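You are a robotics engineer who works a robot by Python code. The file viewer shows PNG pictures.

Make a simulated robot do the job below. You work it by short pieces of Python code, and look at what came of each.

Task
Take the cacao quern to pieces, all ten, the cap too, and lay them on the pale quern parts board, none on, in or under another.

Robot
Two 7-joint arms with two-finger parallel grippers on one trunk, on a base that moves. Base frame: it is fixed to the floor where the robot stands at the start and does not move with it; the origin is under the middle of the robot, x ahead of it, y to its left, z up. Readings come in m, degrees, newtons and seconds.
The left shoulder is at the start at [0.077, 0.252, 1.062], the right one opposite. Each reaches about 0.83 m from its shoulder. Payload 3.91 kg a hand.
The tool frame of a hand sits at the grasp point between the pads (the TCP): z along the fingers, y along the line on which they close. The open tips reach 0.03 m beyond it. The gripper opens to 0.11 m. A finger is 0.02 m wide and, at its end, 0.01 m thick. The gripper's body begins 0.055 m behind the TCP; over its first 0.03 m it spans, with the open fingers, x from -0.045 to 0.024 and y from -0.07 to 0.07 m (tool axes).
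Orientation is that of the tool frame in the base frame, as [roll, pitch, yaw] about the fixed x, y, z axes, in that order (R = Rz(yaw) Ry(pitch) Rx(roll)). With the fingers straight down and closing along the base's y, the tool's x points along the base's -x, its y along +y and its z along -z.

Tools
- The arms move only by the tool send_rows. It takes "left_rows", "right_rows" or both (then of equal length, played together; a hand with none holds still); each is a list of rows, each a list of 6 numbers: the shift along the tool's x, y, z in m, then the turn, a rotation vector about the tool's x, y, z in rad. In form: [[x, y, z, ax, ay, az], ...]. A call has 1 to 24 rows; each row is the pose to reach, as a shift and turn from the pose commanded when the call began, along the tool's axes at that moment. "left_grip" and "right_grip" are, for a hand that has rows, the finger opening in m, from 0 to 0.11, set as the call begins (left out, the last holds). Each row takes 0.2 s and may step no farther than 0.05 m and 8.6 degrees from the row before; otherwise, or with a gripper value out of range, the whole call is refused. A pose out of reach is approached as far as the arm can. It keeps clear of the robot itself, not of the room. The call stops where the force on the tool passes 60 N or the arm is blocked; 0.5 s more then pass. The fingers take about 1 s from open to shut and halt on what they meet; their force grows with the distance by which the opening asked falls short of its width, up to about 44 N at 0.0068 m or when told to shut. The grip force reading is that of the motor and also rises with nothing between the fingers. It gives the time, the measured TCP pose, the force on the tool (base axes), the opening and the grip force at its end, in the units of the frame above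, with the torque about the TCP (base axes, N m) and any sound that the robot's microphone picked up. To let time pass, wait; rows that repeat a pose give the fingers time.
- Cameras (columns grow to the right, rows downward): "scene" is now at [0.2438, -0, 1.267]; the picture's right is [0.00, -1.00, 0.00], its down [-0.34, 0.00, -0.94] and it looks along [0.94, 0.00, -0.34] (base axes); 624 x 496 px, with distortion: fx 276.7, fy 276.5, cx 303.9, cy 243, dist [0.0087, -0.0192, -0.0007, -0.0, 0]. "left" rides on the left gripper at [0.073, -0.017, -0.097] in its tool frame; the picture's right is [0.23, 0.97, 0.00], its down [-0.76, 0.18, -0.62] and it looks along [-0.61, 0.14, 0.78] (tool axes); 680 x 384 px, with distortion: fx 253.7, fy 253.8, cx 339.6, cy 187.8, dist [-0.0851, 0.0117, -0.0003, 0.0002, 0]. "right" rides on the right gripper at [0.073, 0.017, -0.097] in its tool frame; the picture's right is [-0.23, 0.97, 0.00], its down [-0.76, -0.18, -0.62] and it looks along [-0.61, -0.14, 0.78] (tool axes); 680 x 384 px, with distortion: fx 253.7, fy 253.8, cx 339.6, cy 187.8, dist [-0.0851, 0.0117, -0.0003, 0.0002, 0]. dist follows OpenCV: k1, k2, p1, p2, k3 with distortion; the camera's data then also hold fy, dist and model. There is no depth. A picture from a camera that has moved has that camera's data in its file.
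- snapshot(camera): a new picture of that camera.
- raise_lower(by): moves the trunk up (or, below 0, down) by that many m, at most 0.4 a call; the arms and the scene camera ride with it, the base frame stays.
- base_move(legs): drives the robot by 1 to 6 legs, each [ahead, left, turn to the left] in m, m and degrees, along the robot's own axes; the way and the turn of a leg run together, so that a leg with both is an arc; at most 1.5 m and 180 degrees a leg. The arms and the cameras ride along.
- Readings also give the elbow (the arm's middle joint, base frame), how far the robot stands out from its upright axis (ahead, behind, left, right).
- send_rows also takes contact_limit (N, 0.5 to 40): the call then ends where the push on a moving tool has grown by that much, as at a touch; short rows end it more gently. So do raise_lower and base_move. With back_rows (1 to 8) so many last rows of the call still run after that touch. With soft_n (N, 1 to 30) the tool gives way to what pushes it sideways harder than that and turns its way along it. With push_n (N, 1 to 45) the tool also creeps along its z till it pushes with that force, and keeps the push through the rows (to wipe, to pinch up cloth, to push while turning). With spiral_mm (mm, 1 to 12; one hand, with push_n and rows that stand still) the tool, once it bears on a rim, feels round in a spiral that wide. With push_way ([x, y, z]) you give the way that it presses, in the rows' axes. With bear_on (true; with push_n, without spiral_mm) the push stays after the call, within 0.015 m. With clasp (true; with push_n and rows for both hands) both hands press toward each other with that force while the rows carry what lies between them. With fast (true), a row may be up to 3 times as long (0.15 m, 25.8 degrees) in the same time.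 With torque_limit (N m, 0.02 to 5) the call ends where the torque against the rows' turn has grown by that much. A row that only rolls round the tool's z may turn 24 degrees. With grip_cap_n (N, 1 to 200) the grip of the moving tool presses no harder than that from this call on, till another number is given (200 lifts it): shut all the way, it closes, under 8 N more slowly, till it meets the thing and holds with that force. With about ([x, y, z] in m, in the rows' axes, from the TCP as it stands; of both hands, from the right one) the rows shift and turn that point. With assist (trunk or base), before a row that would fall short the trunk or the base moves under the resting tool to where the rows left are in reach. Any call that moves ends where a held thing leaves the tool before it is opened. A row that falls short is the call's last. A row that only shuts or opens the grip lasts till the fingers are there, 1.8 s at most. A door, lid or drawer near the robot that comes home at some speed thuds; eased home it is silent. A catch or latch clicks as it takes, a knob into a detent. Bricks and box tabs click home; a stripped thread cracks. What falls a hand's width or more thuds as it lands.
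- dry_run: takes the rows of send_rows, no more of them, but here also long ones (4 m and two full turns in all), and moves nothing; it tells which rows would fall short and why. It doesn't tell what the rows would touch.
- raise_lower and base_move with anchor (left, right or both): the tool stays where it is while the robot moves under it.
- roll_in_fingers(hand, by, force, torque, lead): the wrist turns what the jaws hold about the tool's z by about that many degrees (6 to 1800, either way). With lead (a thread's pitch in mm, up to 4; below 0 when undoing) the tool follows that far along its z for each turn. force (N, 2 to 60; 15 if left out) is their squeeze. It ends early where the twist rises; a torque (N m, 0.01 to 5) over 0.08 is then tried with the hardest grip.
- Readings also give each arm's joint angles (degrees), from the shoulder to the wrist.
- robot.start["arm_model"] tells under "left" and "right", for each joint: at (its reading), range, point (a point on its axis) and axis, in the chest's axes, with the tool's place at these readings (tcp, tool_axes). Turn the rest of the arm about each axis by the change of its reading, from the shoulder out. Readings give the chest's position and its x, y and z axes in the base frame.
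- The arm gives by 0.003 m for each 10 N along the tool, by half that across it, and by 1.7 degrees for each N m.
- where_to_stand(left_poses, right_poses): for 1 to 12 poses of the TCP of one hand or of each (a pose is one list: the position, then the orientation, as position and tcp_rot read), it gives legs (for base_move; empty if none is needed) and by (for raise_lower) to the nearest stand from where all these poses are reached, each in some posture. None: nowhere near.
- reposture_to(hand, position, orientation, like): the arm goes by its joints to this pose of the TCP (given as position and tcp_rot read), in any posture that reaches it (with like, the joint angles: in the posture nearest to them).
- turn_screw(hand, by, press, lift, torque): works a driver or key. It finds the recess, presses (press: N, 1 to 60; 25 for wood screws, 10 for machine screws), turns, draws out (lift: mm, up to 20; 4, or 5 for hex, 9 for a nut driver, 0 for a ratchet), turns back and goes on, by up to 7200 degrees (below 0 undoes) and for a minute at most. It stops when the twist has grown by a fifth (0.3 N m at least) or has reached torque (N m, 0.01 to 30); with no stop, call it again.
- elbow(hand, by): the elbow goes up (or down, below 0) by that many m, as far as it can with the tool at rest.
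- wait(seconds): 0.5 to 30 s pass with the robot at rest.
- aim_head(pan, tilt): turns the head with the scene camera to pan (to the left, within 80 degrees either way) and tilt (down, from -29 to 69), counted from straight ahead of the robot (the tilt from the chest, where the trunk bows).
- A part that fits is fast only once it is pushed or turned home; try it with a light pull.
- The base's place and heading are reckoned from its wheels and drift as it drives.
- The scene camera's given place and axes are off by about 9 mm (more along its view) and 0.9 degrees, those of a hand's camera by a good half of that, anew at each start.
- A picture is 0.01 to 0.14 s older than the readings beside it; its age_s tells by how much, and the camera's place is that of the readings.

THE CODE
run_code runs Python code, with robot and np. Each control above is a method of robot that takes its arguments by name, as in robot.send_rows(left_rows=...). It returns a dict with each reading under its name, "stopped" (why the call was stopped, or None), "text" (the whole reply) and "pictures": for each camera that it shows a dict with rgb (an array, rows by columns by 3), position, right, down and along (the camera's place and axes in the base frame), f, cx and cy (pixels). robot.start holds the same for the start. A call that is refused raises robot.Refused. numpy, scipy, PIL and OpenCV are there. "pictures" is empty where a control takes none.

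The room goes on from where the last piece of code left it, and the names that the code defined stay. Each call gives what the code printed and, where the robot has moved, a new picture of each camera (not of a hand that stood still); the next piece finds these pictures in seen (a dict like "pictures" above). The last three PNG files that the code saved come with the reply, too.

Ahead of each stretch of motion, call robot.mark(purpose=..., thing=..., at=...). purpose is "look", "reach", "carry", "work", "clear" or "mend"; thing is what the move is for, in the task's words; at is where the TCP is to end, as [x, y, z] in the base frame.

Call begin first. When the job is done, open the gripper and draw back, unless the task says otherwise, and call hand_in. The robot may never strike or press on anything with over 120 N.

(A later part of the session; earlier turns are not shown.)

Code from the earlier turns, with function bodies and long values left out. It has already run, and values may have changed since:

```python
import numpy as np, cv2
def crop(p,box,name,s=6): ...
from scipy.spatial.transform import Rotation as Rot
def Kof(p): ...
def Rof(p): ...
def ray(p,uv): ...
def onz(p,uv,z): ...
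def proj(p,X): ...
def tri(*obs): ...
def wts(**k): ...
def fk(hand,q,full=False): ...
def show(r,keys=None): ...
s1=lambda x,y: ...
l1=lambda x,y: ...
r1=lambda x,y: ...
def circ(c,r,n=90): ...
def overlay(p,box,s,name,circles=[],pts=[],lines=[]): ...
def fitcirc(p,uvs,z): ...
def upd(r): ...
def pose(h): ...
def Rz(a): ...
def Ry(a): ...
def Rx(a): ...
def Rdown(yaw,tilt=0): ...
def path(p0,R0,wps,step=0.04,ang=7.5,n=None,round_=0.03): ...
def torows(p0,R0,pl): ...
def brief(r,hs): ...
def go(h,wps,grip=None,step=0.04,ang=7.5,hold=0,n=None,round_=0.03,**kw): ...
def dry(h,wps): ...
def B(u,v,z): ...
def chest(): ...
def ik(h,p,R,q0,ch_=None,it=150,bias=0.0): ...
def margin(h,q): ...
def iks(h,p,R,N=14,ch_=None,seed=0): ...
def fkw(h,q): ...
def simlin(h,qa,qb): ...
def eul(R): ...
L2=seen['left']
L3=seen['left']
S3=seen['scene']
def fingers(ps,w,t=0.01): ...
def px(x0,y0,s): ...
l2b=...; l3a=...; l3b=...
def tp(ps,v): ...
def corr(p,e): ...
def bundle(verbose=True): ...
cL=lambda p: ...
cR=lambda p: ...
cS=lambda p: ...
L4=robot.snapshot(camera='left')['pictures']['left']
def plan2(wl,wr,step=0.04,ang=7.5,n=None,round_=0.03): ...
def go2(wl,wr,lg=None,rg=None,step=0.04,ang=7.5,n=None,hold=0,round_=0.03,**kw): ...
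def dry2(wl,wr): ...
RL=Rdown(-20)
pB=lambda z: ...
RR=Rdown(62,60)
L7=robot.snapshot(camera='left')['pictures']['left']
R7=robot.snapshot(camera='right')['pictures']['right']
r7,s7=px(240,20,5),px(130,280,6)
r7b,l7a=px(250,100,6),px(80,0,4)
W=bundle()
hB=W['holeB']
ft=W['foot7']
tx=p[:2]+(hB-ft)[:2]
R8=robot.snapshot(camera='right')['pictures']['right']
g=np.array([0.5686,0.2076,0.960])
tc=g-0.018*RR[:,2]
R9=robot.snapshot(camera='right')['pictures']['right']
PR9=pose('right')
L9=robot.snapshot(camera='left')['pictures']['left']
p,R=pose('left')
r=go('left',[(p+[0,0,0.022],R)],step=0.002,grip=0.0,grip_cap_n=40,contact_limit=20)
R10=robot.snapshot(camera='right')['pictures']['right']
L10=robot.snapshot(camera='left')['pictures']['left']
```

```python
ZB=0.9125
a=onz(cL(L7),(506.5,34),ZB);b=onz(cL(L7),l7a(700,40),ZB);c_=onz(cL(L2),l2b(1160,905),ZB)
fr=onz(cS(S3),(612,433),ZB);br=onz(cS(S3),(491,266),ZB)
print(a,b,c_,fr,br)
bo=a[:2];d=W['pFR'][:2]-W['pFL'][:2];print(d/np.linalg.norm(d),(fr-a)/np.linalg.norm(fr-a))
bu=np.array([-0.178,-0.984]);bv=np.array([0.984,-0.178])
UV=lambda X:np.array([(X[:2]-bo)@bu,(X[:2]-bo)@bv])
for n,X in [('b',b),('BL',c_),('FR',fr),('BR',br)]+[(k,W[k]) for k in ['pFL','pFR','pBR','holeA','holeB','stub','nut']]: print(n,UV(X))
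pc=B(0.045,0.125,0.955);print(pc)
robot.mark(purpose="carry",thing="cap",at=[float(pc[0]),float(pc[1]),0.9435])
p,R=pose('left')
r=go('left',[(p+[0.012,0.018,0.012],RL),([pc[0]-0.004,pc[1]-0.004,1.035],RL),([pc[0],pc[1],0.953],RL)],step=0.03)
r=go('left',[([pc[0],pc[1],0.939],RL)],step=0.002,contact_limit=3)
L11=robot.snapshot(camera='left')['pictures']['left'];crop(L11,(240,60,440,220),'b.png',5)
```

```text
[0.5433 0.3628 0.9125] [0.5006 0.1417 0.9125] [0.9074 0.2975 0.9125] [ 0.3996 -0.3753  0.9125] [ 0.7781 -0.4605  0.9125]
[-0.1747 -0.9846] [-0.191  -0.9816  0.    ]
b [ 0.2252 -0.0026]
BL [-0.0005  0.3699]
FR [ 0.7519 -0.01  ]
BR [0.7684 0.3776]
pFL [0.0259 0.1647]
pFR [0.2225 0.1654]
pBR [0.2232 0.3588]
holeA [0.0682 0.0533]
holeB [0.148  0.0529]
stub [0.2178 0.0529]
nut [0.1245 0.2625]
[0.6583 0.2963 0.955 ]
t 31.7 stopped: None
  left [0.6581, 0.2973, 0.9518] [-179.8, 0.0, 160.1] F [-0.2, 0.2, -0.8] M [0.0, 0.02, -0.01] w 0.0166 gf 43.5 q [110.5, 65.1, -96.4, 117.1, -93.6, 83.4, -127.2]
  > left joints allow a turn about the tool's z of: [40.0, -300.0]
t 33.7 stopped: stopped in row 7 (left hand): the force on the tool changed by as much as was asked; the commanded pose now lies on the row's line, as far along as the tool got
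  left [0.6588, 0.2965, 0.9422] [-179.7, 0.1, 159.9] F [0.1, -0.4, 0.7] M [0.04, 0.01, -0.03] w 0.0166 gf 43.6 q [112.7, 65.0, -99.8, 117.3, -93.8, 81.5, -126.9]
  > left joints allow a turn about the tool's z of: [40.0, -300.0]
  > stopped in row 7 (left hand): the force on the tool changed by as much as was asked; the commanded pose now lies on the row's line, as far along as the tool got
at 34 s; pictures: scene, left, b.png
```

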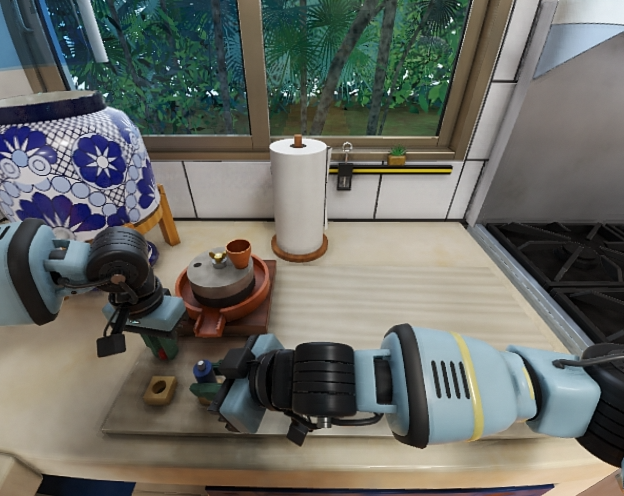

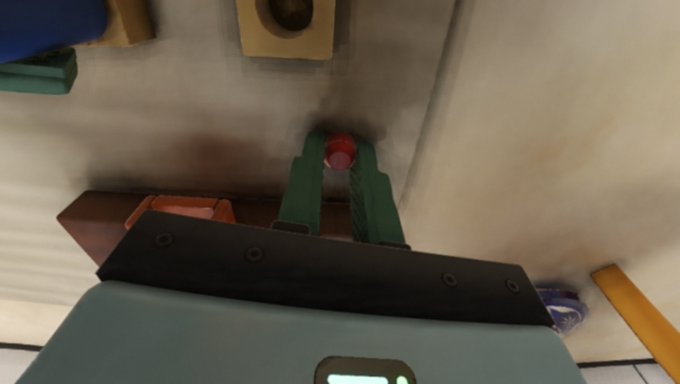

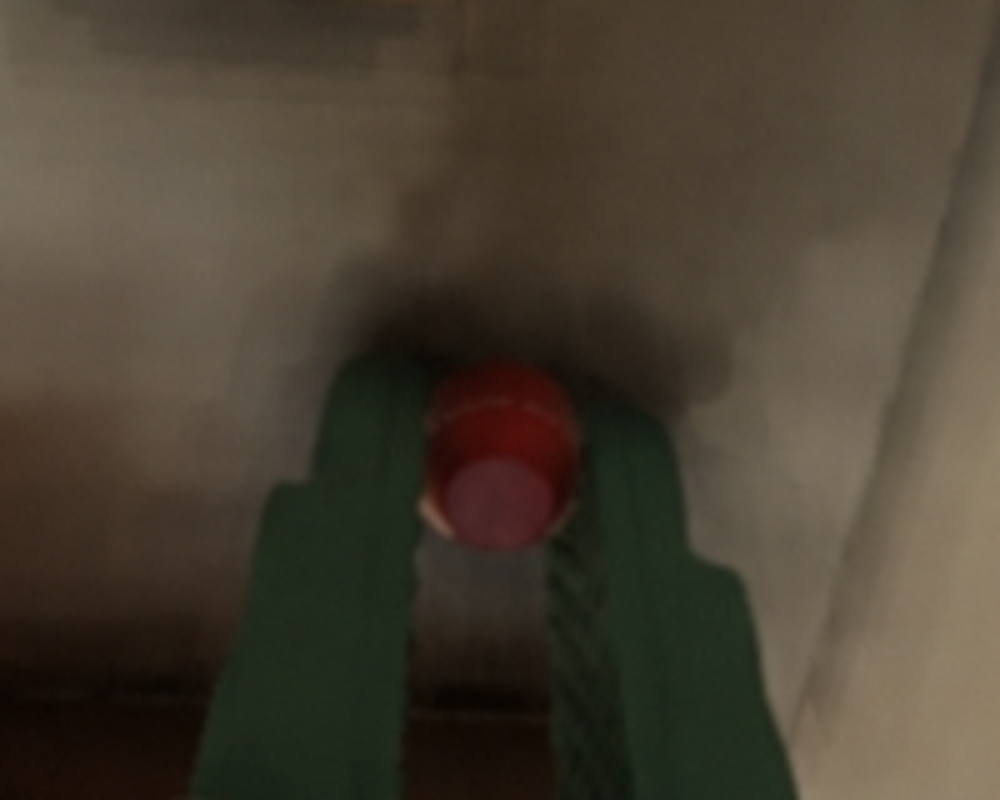

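```python
ZB=0.912
p,R=pose('left')
robot.mark(purpose="clear",thing="cap",at=[float(v) for v in p+[0,0,0.04]])
r=upd(robot.send_rows(left_rows=[[0]*6],left_grip=0.036,grip_cap_n=12));brief(r,['left'])
cq=W['nut'][:2].copy();cf=W['hop'][:2].copy()
RH=Rdown(30);pr,Rr=pose('right')
robot.mark(purpose="carry",thing="handle grip (blue sleeve)",at=[float(v) for v in pr+[0,0,0.083]])
r=go2([(p+[0,0,0.06],RL),([0.70,0.25,1.11],Rdown(5)),([*cf,1.112],RH)],[(pr+[0,0,0.083],Rr)],n=13)
R12=robot.snapshot(camera='right')['pictures']['right'];PR12=pose('right');L12=robot.snapshot(camera='left')['pictures']['left'];PL12=pose('left');S12=robot.snapshot(camera='scene')['pictures']['scene']
crop(R12,(200,0,460,250),'a.png',4);crop(L12,(240,20,480,220),'b.png',5);crop(S12,(130,290,300,440),'c.png',6)
```

```text
t 34.3 stopped: None
  left [0.6587, 0.2964, 0.9422] [-179.7, 0.0, 159.9] F [0.0, -0.3, 0.0] M [-0.02, 0.01, 0.0] w 0.0354 gf 0.0 q [112.7, 65.0, -99.8, 117.3, -93.8, 81.5, -126.9]
  > left joints allow a turn about the tool's z of: [40.0, -300.0]
t 37.5 stopped: None
  left [0.7665, 0.1516, 1.1118] [179.9, 0.3, -150.1] F [0.7, 0.9, 0.7] M [0.02, -0.04, -0.03] w 0.0354 gf 0.0 q [123.7, 32.5, -90.4, 75.4, -81.7, 98.8, -86.0]
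  right [0.5615, 0.1956, 1.0494] [-179.8, 59.7, -117.6] F [0.3, 0.1, -0.2] M [-0.04, 0.01, 0.01] w 0.023 gf 43.9 q [102.6, 10.4, -89.4, 111.1, -124.7, 36.4, -149.2]
  > left joints allow a turn about the tool's z of: [80.0, -260.0]
  > right joints allow a turn about the tool's z of: [220.0, -80.0]
at 38 s; pictures: scene, right, left, a.png, b.png, c.png
```

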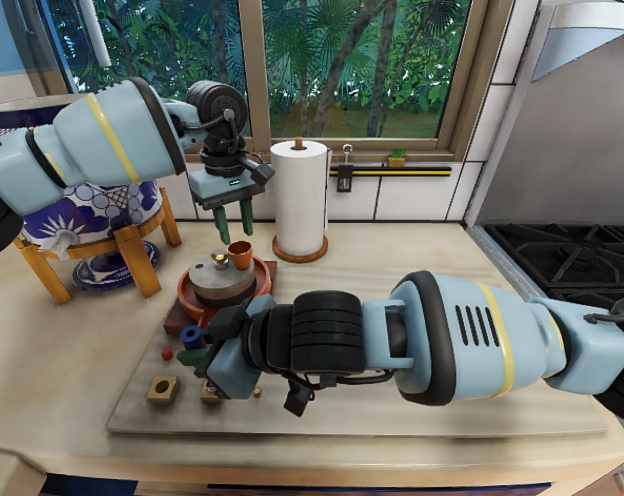

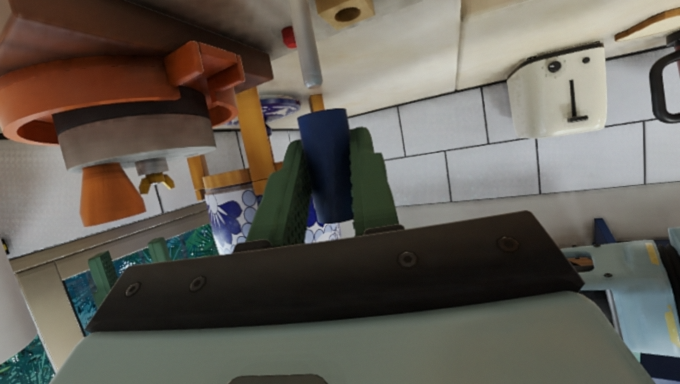

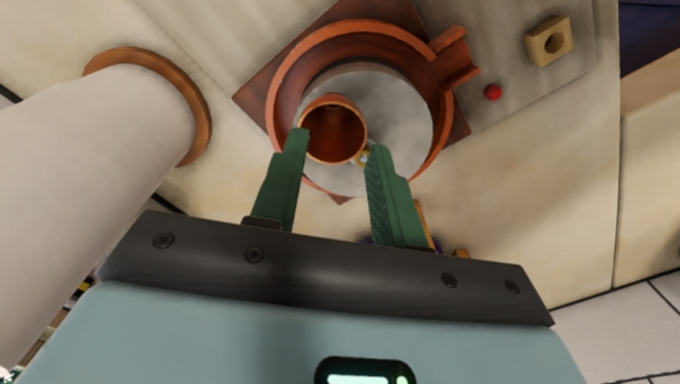

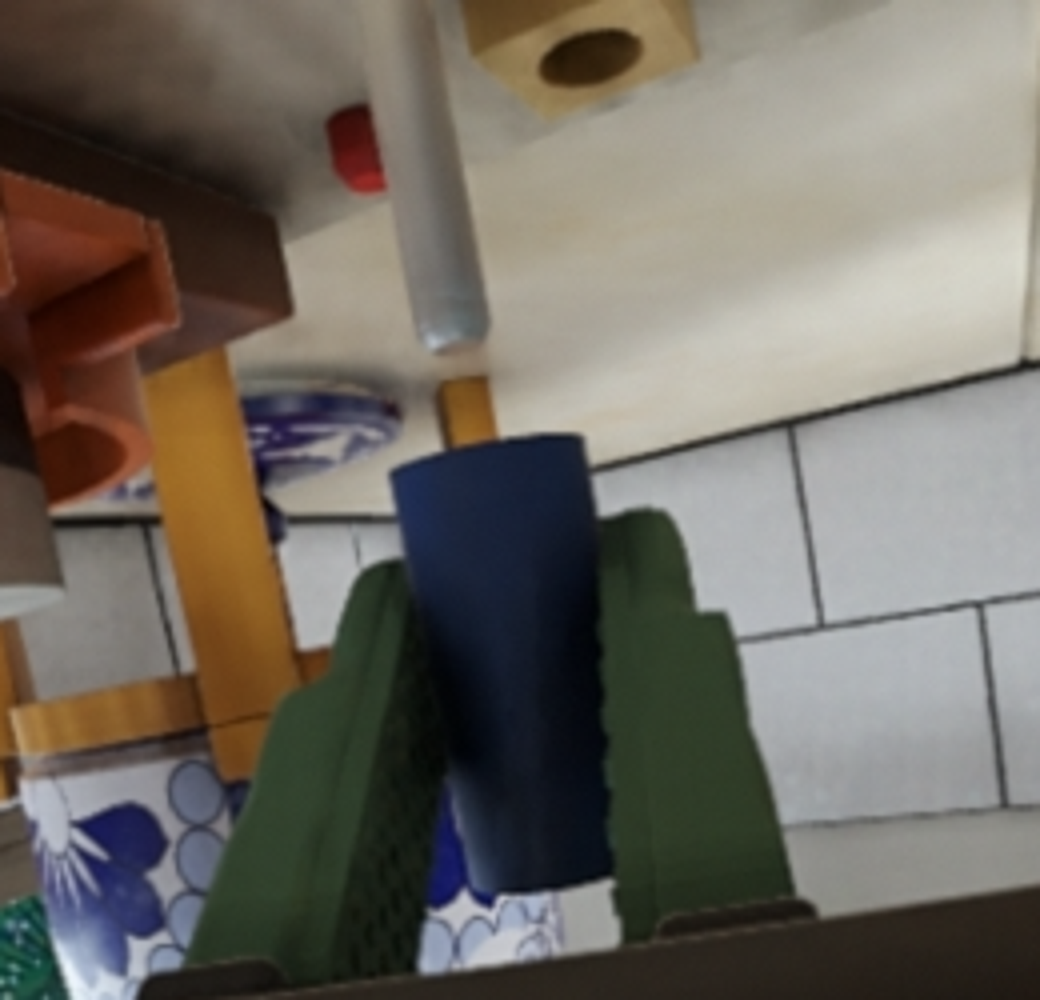

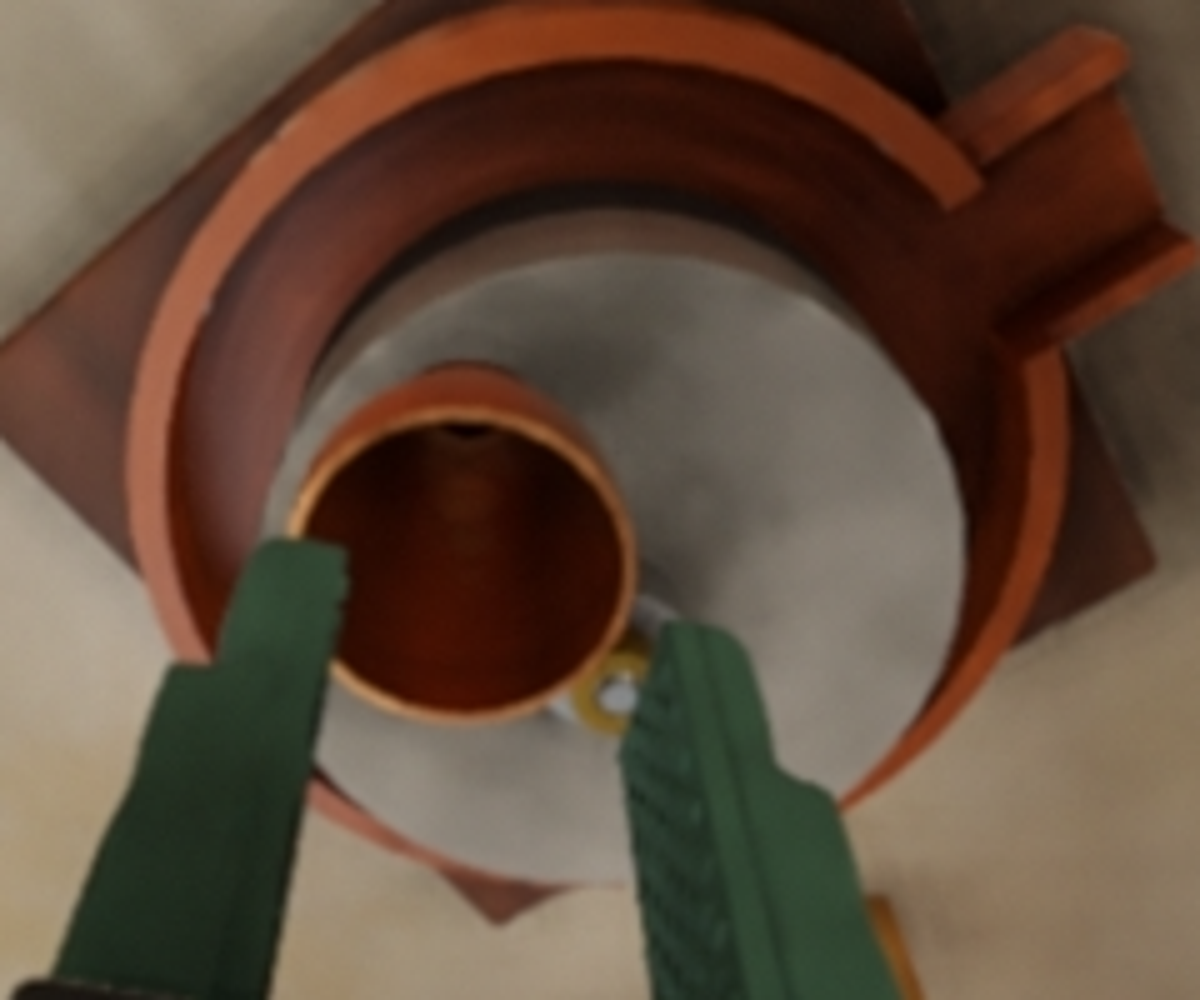

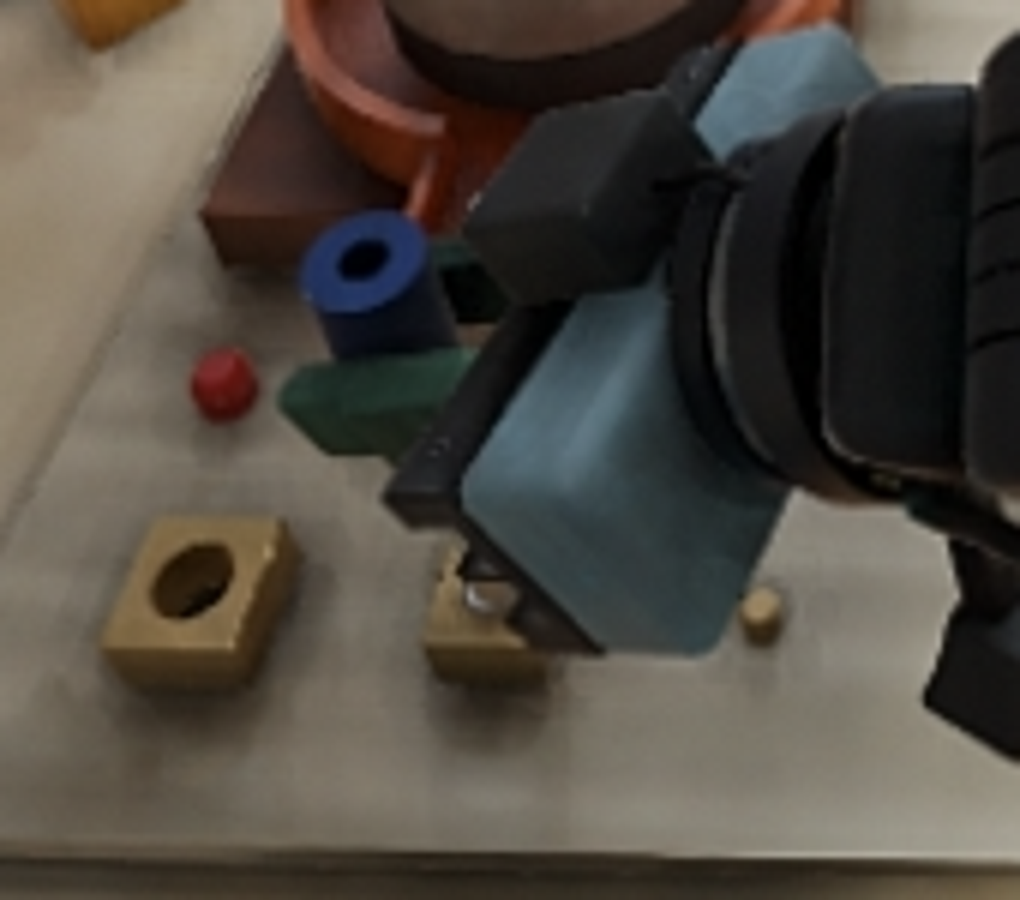

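```python
l12,r12=px(240,20,5),px(200,0,4)
hp=[l12(*q) for q in [(288,533),(320,465),(380,420),(455,405),(540,425),(605,485),(637,570),(615,650),(550,708),(470,725),(390,710),(335,668)]]
hp3=[l3b(*q) for q in [(68,650),(100,555),(220,502),(330,535),(420,625),(452,725),(410,825),(305,865),(190,830),(100,745)]]
for z in [1.052,1.056,1.06]: print(z,fitcirc(cL(L12),hp,z)[0],fitcirc(cL(L3),hp3,z)[0])
print('nut',tri((cL(L12),l12(619,693)),(cL(L3),l3a(246,325)),(cL(L4),px(260,60,6)(63,342))))
Rg=Rot.from_euler('xyz',[-179.7,59.9,-117.5],degrees=True).as_matrix();pg=np.array([0.5619,0.1935,0.9672])
sb=Rg.T@(np.array([*hB[:2],0.934])-pg);print('sleeve bottom in tool',sb)
stub=W['stub']
for hd in [40,46]:
    Rs=Rz(hd-62.4)@Rg
    f=lambda z:np.array([*stub[:2],z])-Rs@sb
    print(hd,f(0.912),'cam',f(0.912)+Rs@[0.073,0.017,-0.097],UV(f(0.912)+Rs@[0.073,0.017,-0.097]))
    dry('right',[(f(1.01),Rs),(f(0.935),Rs),(f(0.912),Rs),(f(0.912)-0.04*Rs[:,2],Rs)])
```

```text
1.052 [0.7761 0.1548 0.0248] [0.7741 0.149  0.0247]
1.056 [0.7745 0.1534 0.0242] [0.7726 0.1511 0.0241]
1.06 [0.7729 0.1521 0.0236] [0.7712 0.1533 0.0236]
nut (array([0.7798, 0.1935, 1.0349]), [0.0009, 0.0006, 0.0007])
sleeve bottom in tool [0.0207 0.0005 0.0304]
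40 [0.5446 0.1286 0.9452] cam [0.4412 0.0644 0.9306] [ 0.3118 -0.0473]
every row is in reach
46 [0.5458 0.1274 0.9452] cam [0.4496 0.0528 0.9306] [ 0.3218 -0.0369]
every row is in reach
at 38 s; pictures: scene
```

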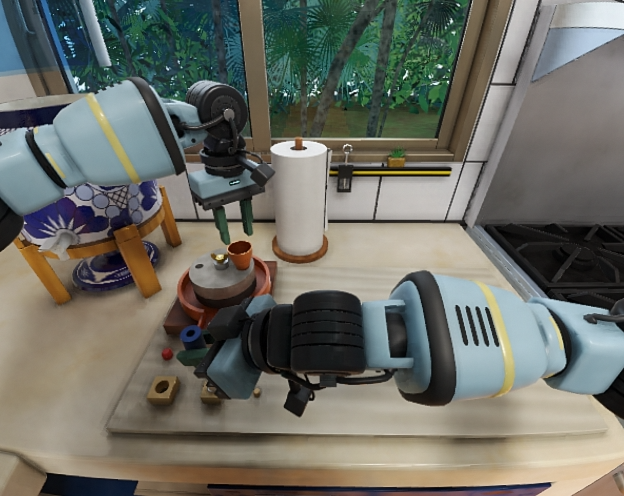

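```python
cf=np.array([0.7725,0.1523])
Rs=Rz(42-62.4)@Rg;fs=lambda z:np.array([*stub[:2],z])-Rs@sb
robot.mark(purpose="carry",thing="handle grip (blue sleeve)",at=[float(v) for v in fs(0.912)])
r=go2([([*cf,1.10],RH),([*cf,1.077],RH)],[(fs(1.012),Rs),(fs(0.934),Rs)],lg=0.068,n=9,round_=0.04)
R13=robot.snapshot(camera='right')['pictures']['right'];PR13=pose('right');L13=robot.snapshot(camera='left')['pictures']['left'];PL13=pose('left');S13=robot.snapshot(camera='scene')['pictures']['scene']
sbw=tp(PR13,sb);print(sbw,stub)
overlay(cR(R13),(270,40,390,170),8,'a.png',[(sbw,0.012),(stub,0.004),((*stub[:2],0.912),0.004),((*sbw[:2],stub[2]),0.004)])
overlay(cL(L13),(240,40,460,220),5,'b.png',[((*cf,1.058),0.024)],[],fingers(PL13,0.068));crop(S13,(170,330,330,440),'c.png',6)
```

```text
t 39.7 stopped: None
  left [0.775, 0.1533, 1.0773] [-179.6, 0.1, -150.0] F [-0.3, 0.7, 0.5] M [-0.02, -0.02, 0.01] w 0.0677 gf 0.2 q [120.3, 33.0, -91.1, 75.4, -83.7, 95.3, -86.9]
  right [0.5454, 0.1251, 0.9663] [-179.9, 60.0, -137.9] F [0.1, 0.3, -0.8] M [0.0, 0.01, 0.02] w 0.023 gf 44.2 q [85.0, 19.4, -89.8, 122.0, -159.4, 51.6, -127.3]
  > left joints allow a turn about the tool's z of: [80.0, -260.0]
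  > right joints allow a turn about the tool's z of: [170.0, -60.0]
[0.557  0.1361 0.9331] [0.5566 0.1391 0.9251]
at 40 s; pictures: scene, right, left, a.png, b.png, c.png
```

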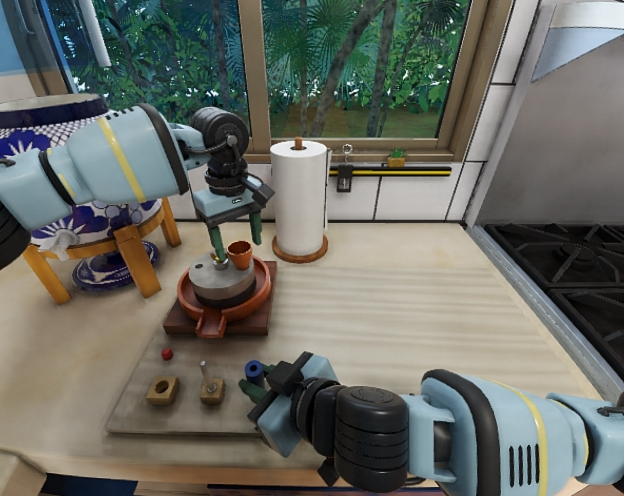

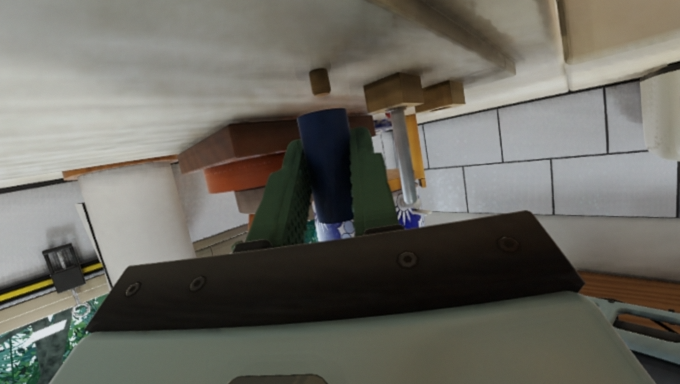

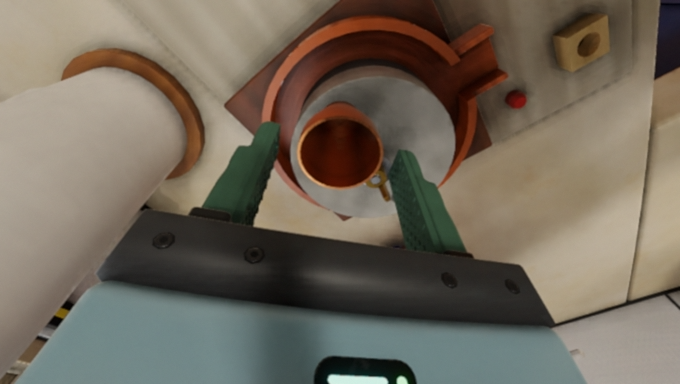

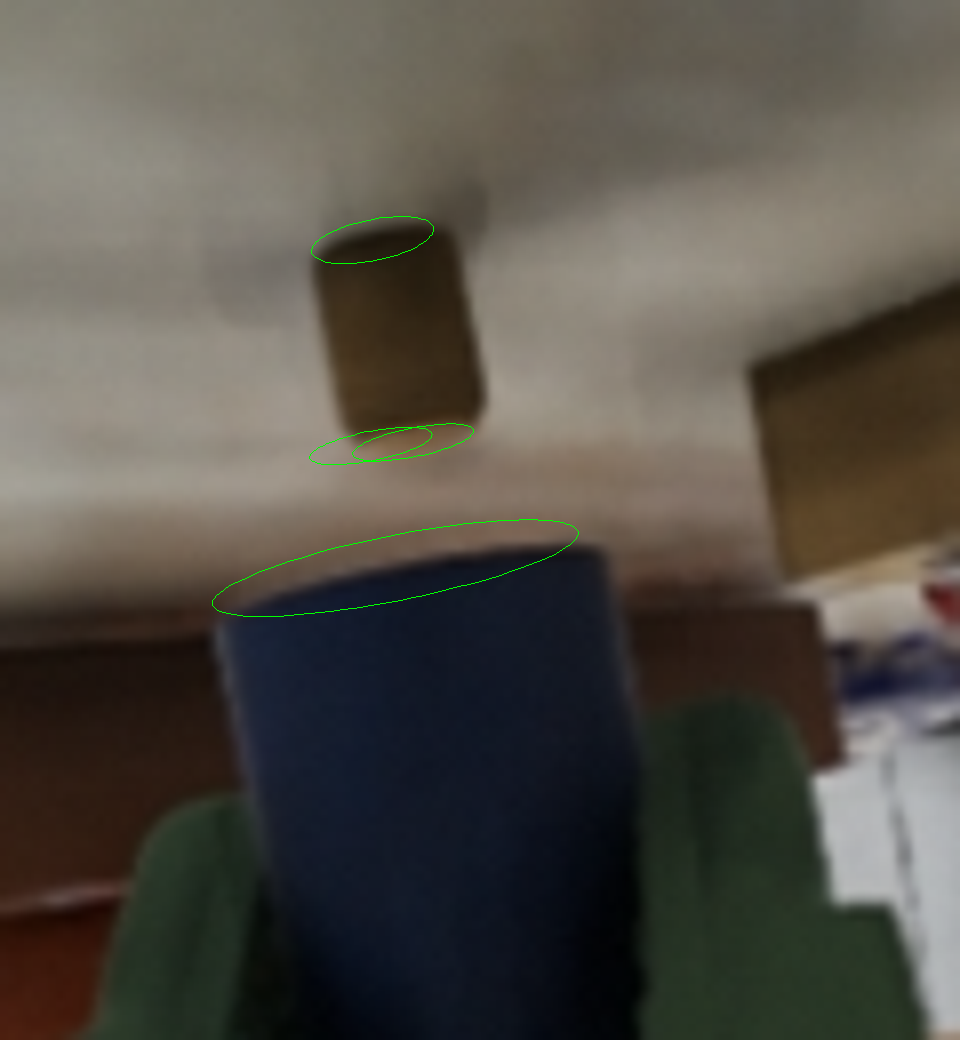

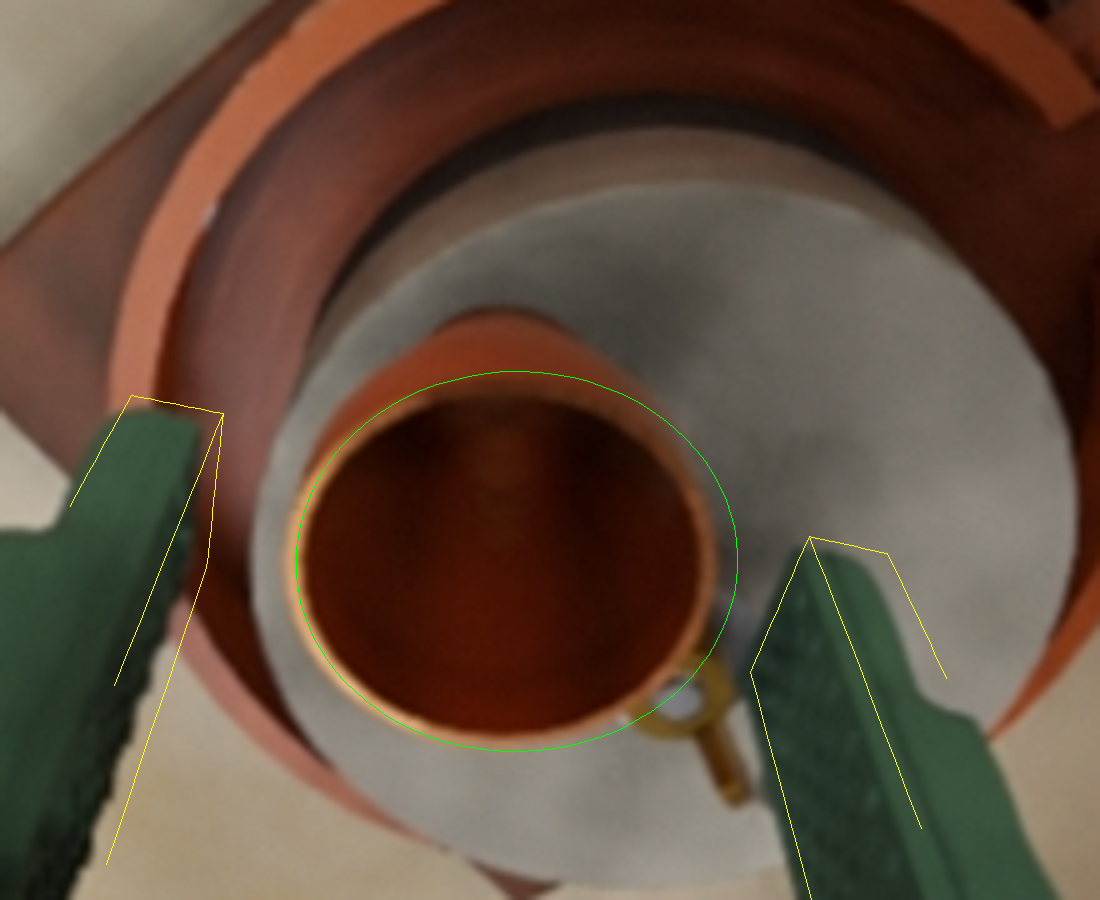

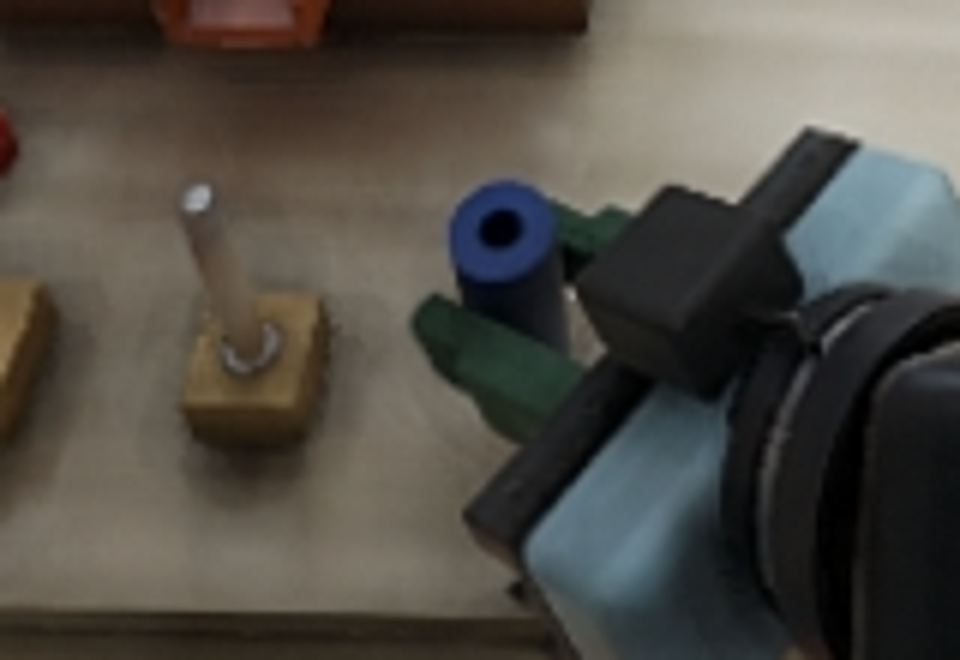

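```python
p,R=pose('right');tx=p[:2]+[-0.0001,0.0026]
r=go('right',[([*tx,p[2]-0.005],R)],step=0.003)
p1=pose('right')[0];print('err',p1[:2]-tx)
r=go('right',[([*tx,p1[2]-0.002],R),([*tx,0.9415],R)],step=0.002,contact_limit=3)
R14=robot.snapshot(camera='right')['pictures']['right'];PR14=pose('right')
crop(R14,(270,40,390,170),'a.png',8)
```

```text
t 40.4 stopped: None
  right [0.5464, 0.1285, 0.9628] [-179.9, 60.0, -137.9] F [0.7, 0.1, -0.1] M [0.01, 0.03, 0.01] w 0.023 gf 44.2 q [84.4, 18.9, -90.1, 121.3, -160.2, 51.4, -127.3]
  > right joints allow a turn about the tool's z of: [170.0, -60.0]
err [0.0011 0.0008]
t 42.1 stopped: stopped in row 6 (right hand): the force on the tool changed by as much as was asked; the commanded pose now lies on the row's line, as far along as the tool got
  right [0.545, 0.1279, 0.9555] [-179.9, 59.9, -138.0] F [0.6, 0.2, -0.1] M [-0.03, 0.0, -0.01] w 0.023 gf 43.6 q [83.4, 19.0, -90.5, 121.0, -161.3, 50.8, -127.3]
  > right joints allow a turn about the tool's z of: [170.0, -50.0]
  > stopped in row 6 (right hand): the force on the tool changed by as much as was asked; the commanded pose now lies on the row's line, as far along as the tool got
at 42 s; pictures: scene, right, a.png
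```

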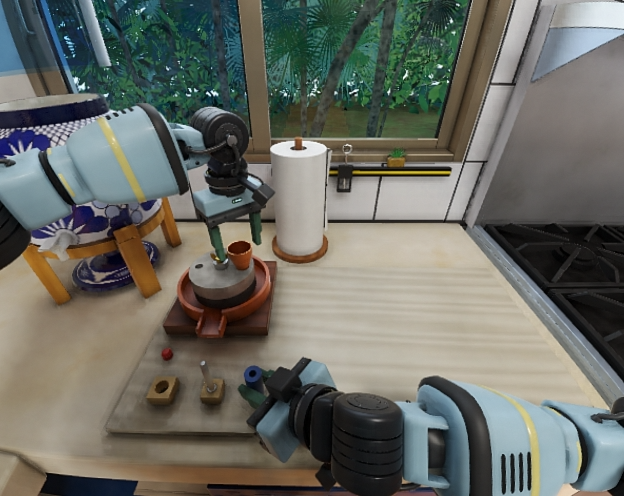

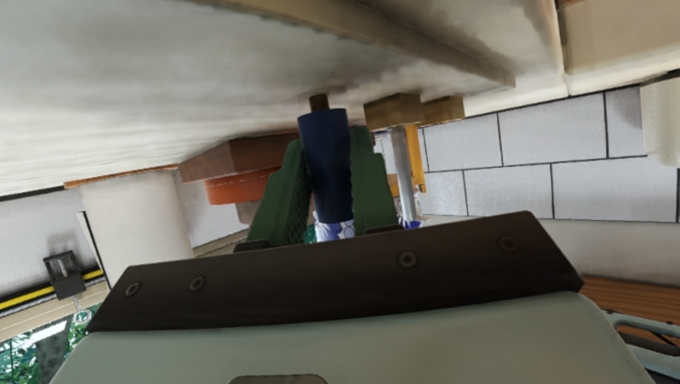

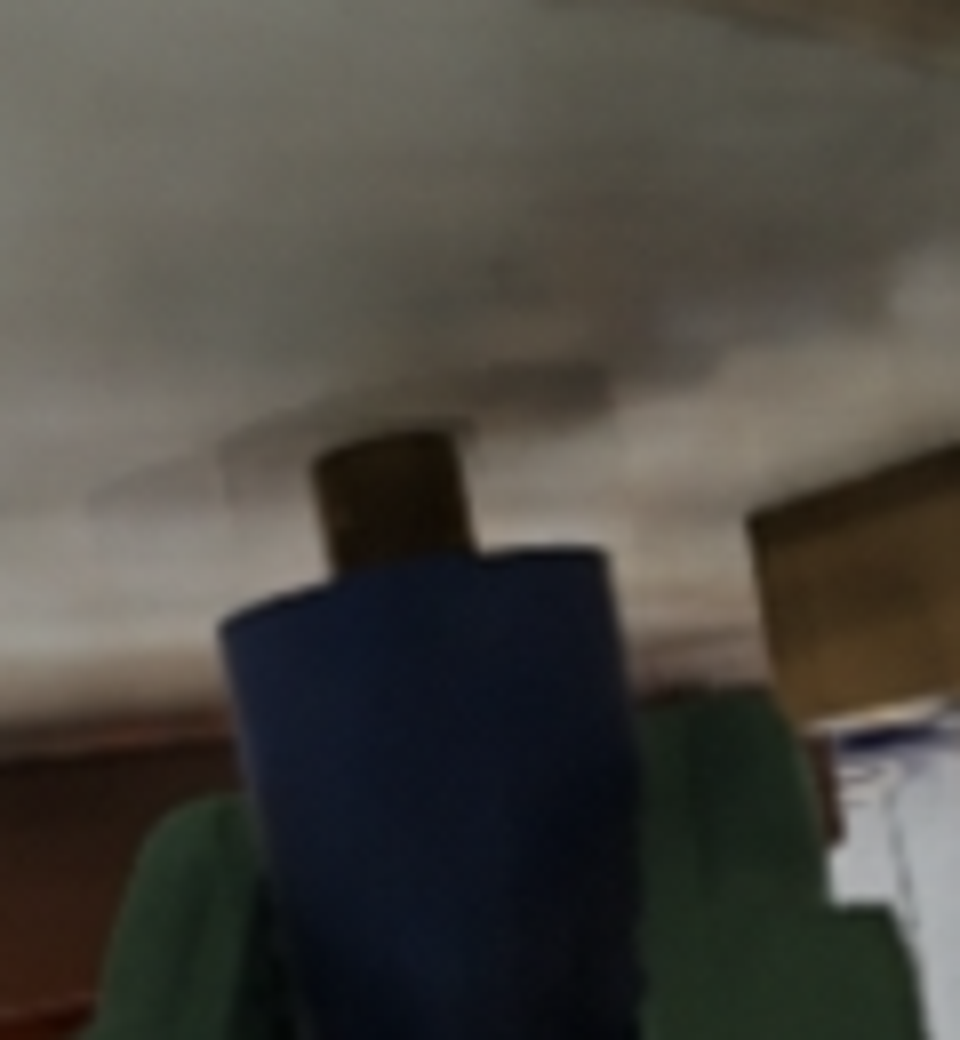

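```python
S14=robot.snapshot(camera='scene')['pictures']['scene']
s13=px(170,330,6);r13=px(270,40,8)
print('stub from close views',tri((cR(R13),r13(417,432)),(cR(R7),r7(163,41)),(cR(R9),(198.5,67)),(cL(L7),l7a(747,317)),(cL(L9),px(180,40,4)(290,236))))
sbw=tp(PR14,sb);print('model bottom',sbw)
for z in [0.976,0.978,0.980]: print('S14 top',z,)
overlay(cS(S14),(225,350,285,410),14,'a.png',[(sbw+[0,0,0.058],0.0125),(sbw+[0,0,0.058],0.0048)],[],fingers(PR14,0.023))
overlay(cS(S12),(165,305,225,365),14,'b.png',[(tp(PR12,sb)+[0,0,0.058],0.0125),(tp(PR12,sb)+[0,0,0.058],0.0048)],[],fingers(PR12,0.023))
overlay(cR(R14),(270,80,390,250),6,'c.png',[(sbw+[0,0,0.001],0.0125),(sbw+[0,0,0.058],0.0125),((*stub[:2],0.912),0.0043)])
```

```text
stub from close views (array([0.5566, 0.1397, 0.9249]), [0.0005, 0.0003, 0.0007, 0.0005, 0.0005])
model bottom [0.5565 0.1388 0.9223]
S14 top 0.976
S14 top 0.978
S14 top 0.98
at 42 s; pictures: a.png, b.png, c.png
```

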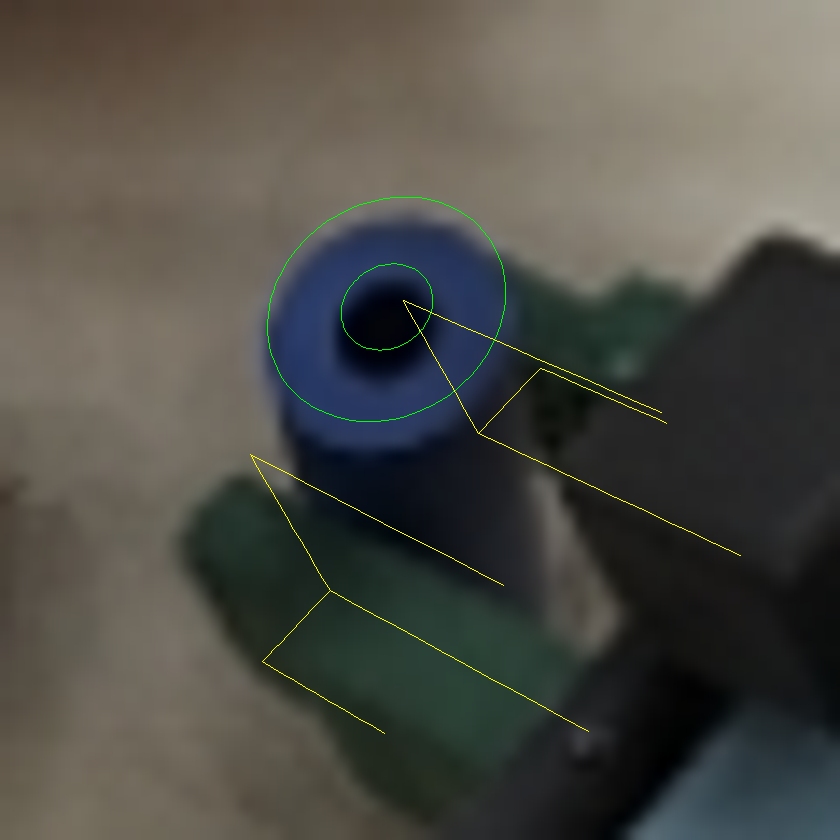

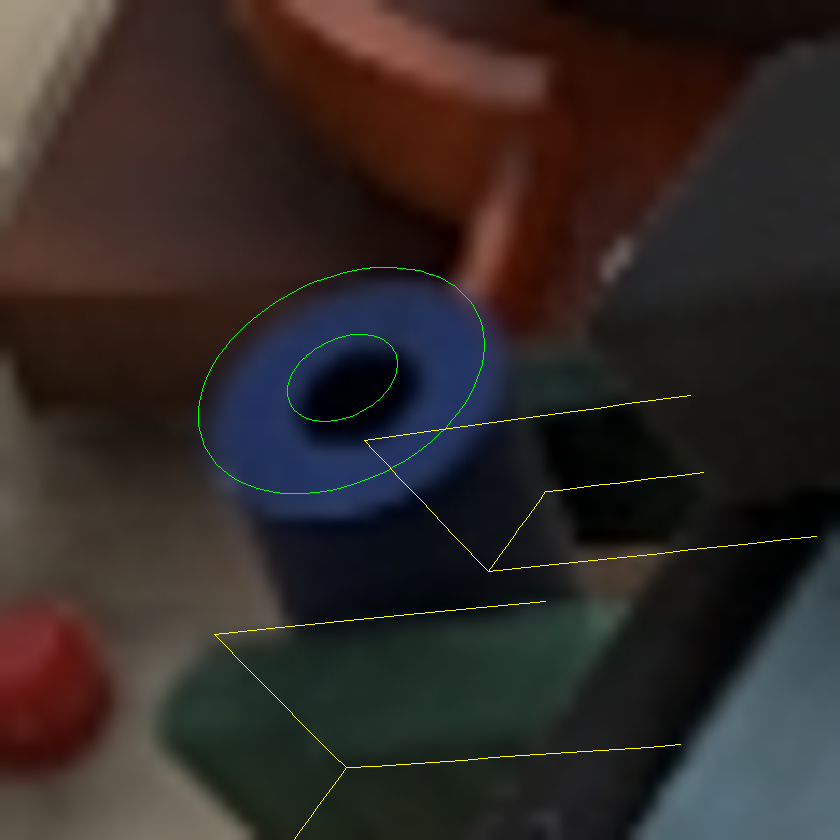

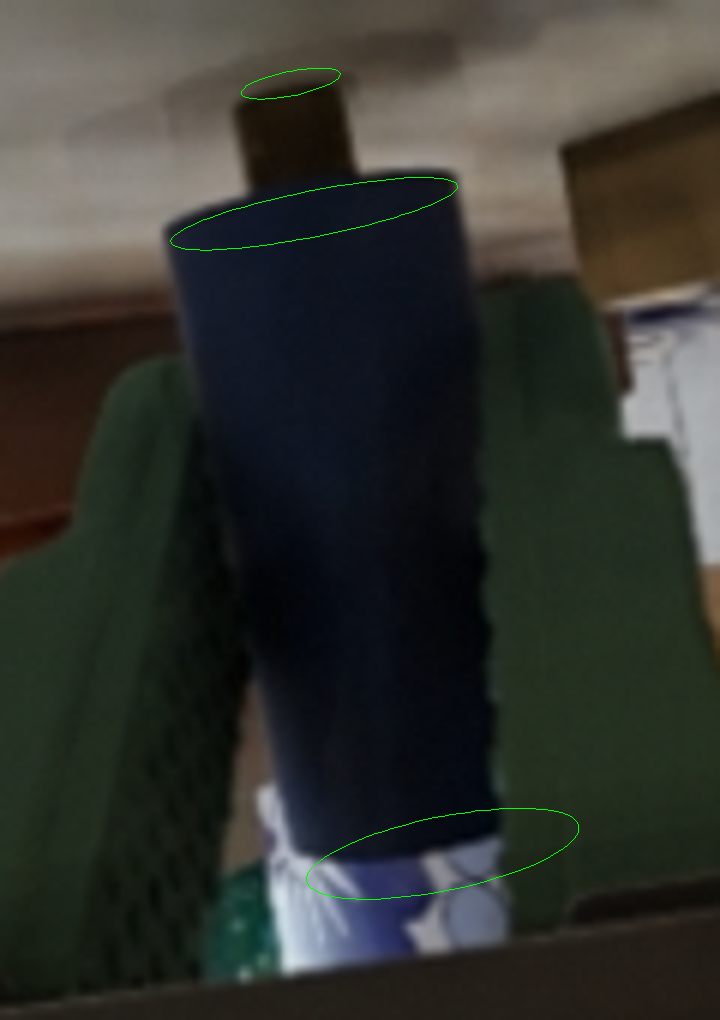

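```python
p,R=pose('right');tx=p[:2]+[0.0007,0.0009]
r=go('right',[([*tx,p[2]-0.001],R),([*tx,0.9425],R)],step=0.002,contact_limit=5)
R15=robot.snapshot(camera='right')['pictures']['right'];PR15=pose('right')
crop(R15,(270,40,390,170),'a.png',8)
```

```text
t 44.4 stopped: stopped in row 7 (right hand): the force on the tool changed by as much as was asked; the commanded pose now lies on the row's line, as far along as the tool got
  right [0.5446, 0.1294, 0.9451] [-179.9, 60.1, -138.0] F [0.9, 0.5, 0.4] M [-0.01, -0.06, 0.0] w 0.023 gf 43.6 q [82.3, 19.1, -91.0, 120.2, -162.7, 50.0, -127.4]
  > right joints allow a turn about the tool's z of: [170.0, -50.0]
  > stopped in row 7 (right hand): the force on the tool changed by as much as was asked; the commanded pose now lies on the row's line, as far along as the tool got
at 44 s; pictures: scene, right, a.png
```

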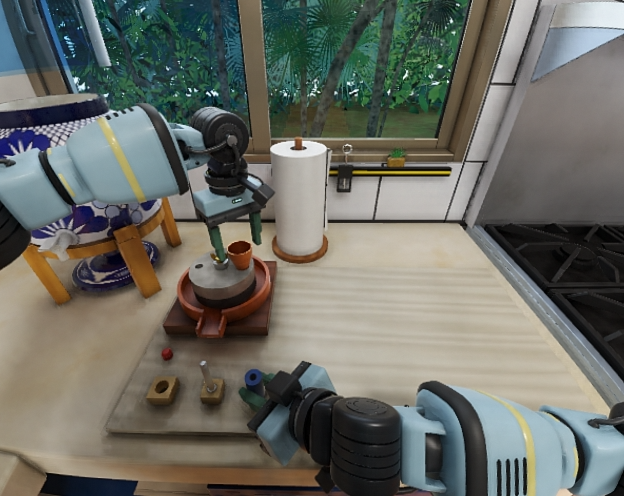

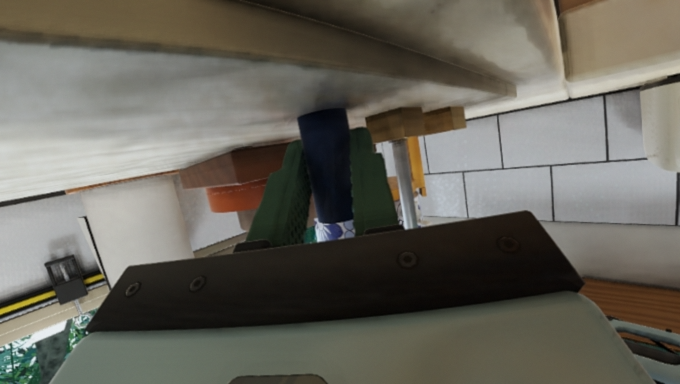

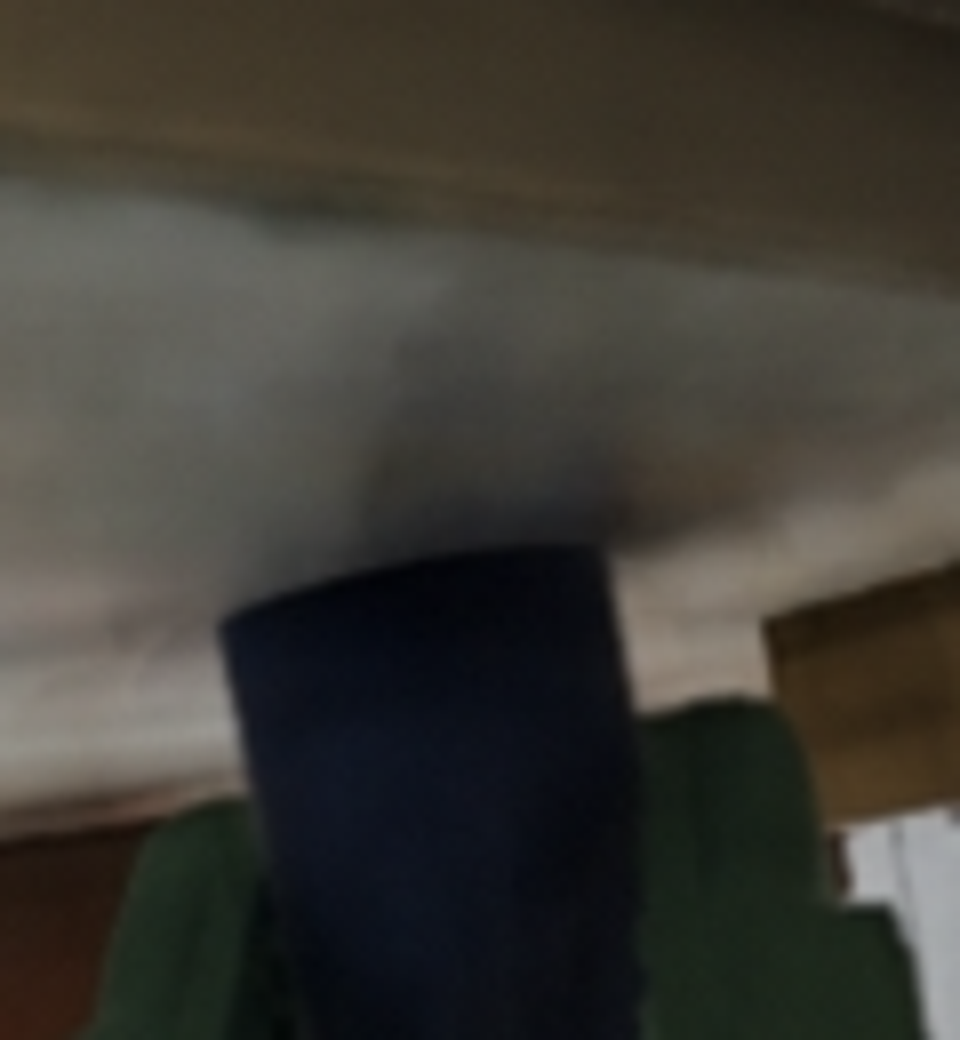

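```python
pr,Rr=pose('right');pl,Rl=pose('left')
robot.mark(purpose="clear",thing="handle grip (blue sleeve)",at=[0.50,-0.06,1.09])
r=upd(robot.send_rows(right_rows=[[0]*6],right_grip=0.05));brief(r,['right'])
pr,Rr=pose('right')
wr=[(pr-0.045*Rr[:,2]+[0,0,0.012],Rr),([0.50,-0.06,1.09],Rdown(20,35))]
r=go2([([0.7735,0.1526,1.0765],RH)],wr,lg=0.0,grip_cap_n=12,step=0.03)
L16=robot.snapshot(camera='left')['pictures']['left'];PL16=pose('left')
crop(L16,(240,40,460,220),'a.png',5)
```

```text
t 45.2 stopped: None
  right [0.5445, 0.1295, 0.9451] [-179.9, 60.1, -138.0] F [0.7, 0.1, -0.4] M [-0.03, 0.02, -0.01] w 0.0499 gf 0.1 q [82.3, 19.1, -91.0, 120.2, -162.7, 50.0, -127.4]
  > right joints allow a turn about the tool's z of: [170.0, -50.0]
t 47.5 stopped: None
  left [0.7722, 0.1524, 1.0772] [179.9, 0.0, -150.1] F [-1.4, 0.4, -0.6] M [0.0, 0.02, -0.02] w 0.0471 gf 11.4 q [120.2, 32.9, -91.2, 75.3, -83.6, 95.6, -86.8]
  right [0.4986, -0.0609, 1.0901] [179.9, 35.0, -160.1] F [0.5, 0.3, 0.4] M [-0.02, 0.0, -0.02] w 0.0499 gf 0.1 q [108.7, 40.4, -74.6, 135.5, -109.9, 80.4, -125.2]
  > left joints allow a turn about the tool's z of: [80.0, -260.0]
  > right joints allow a turn about the tool's z of: [310.0, -50.0]
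at 47 s; pictures: scene, right, left, a.png
```

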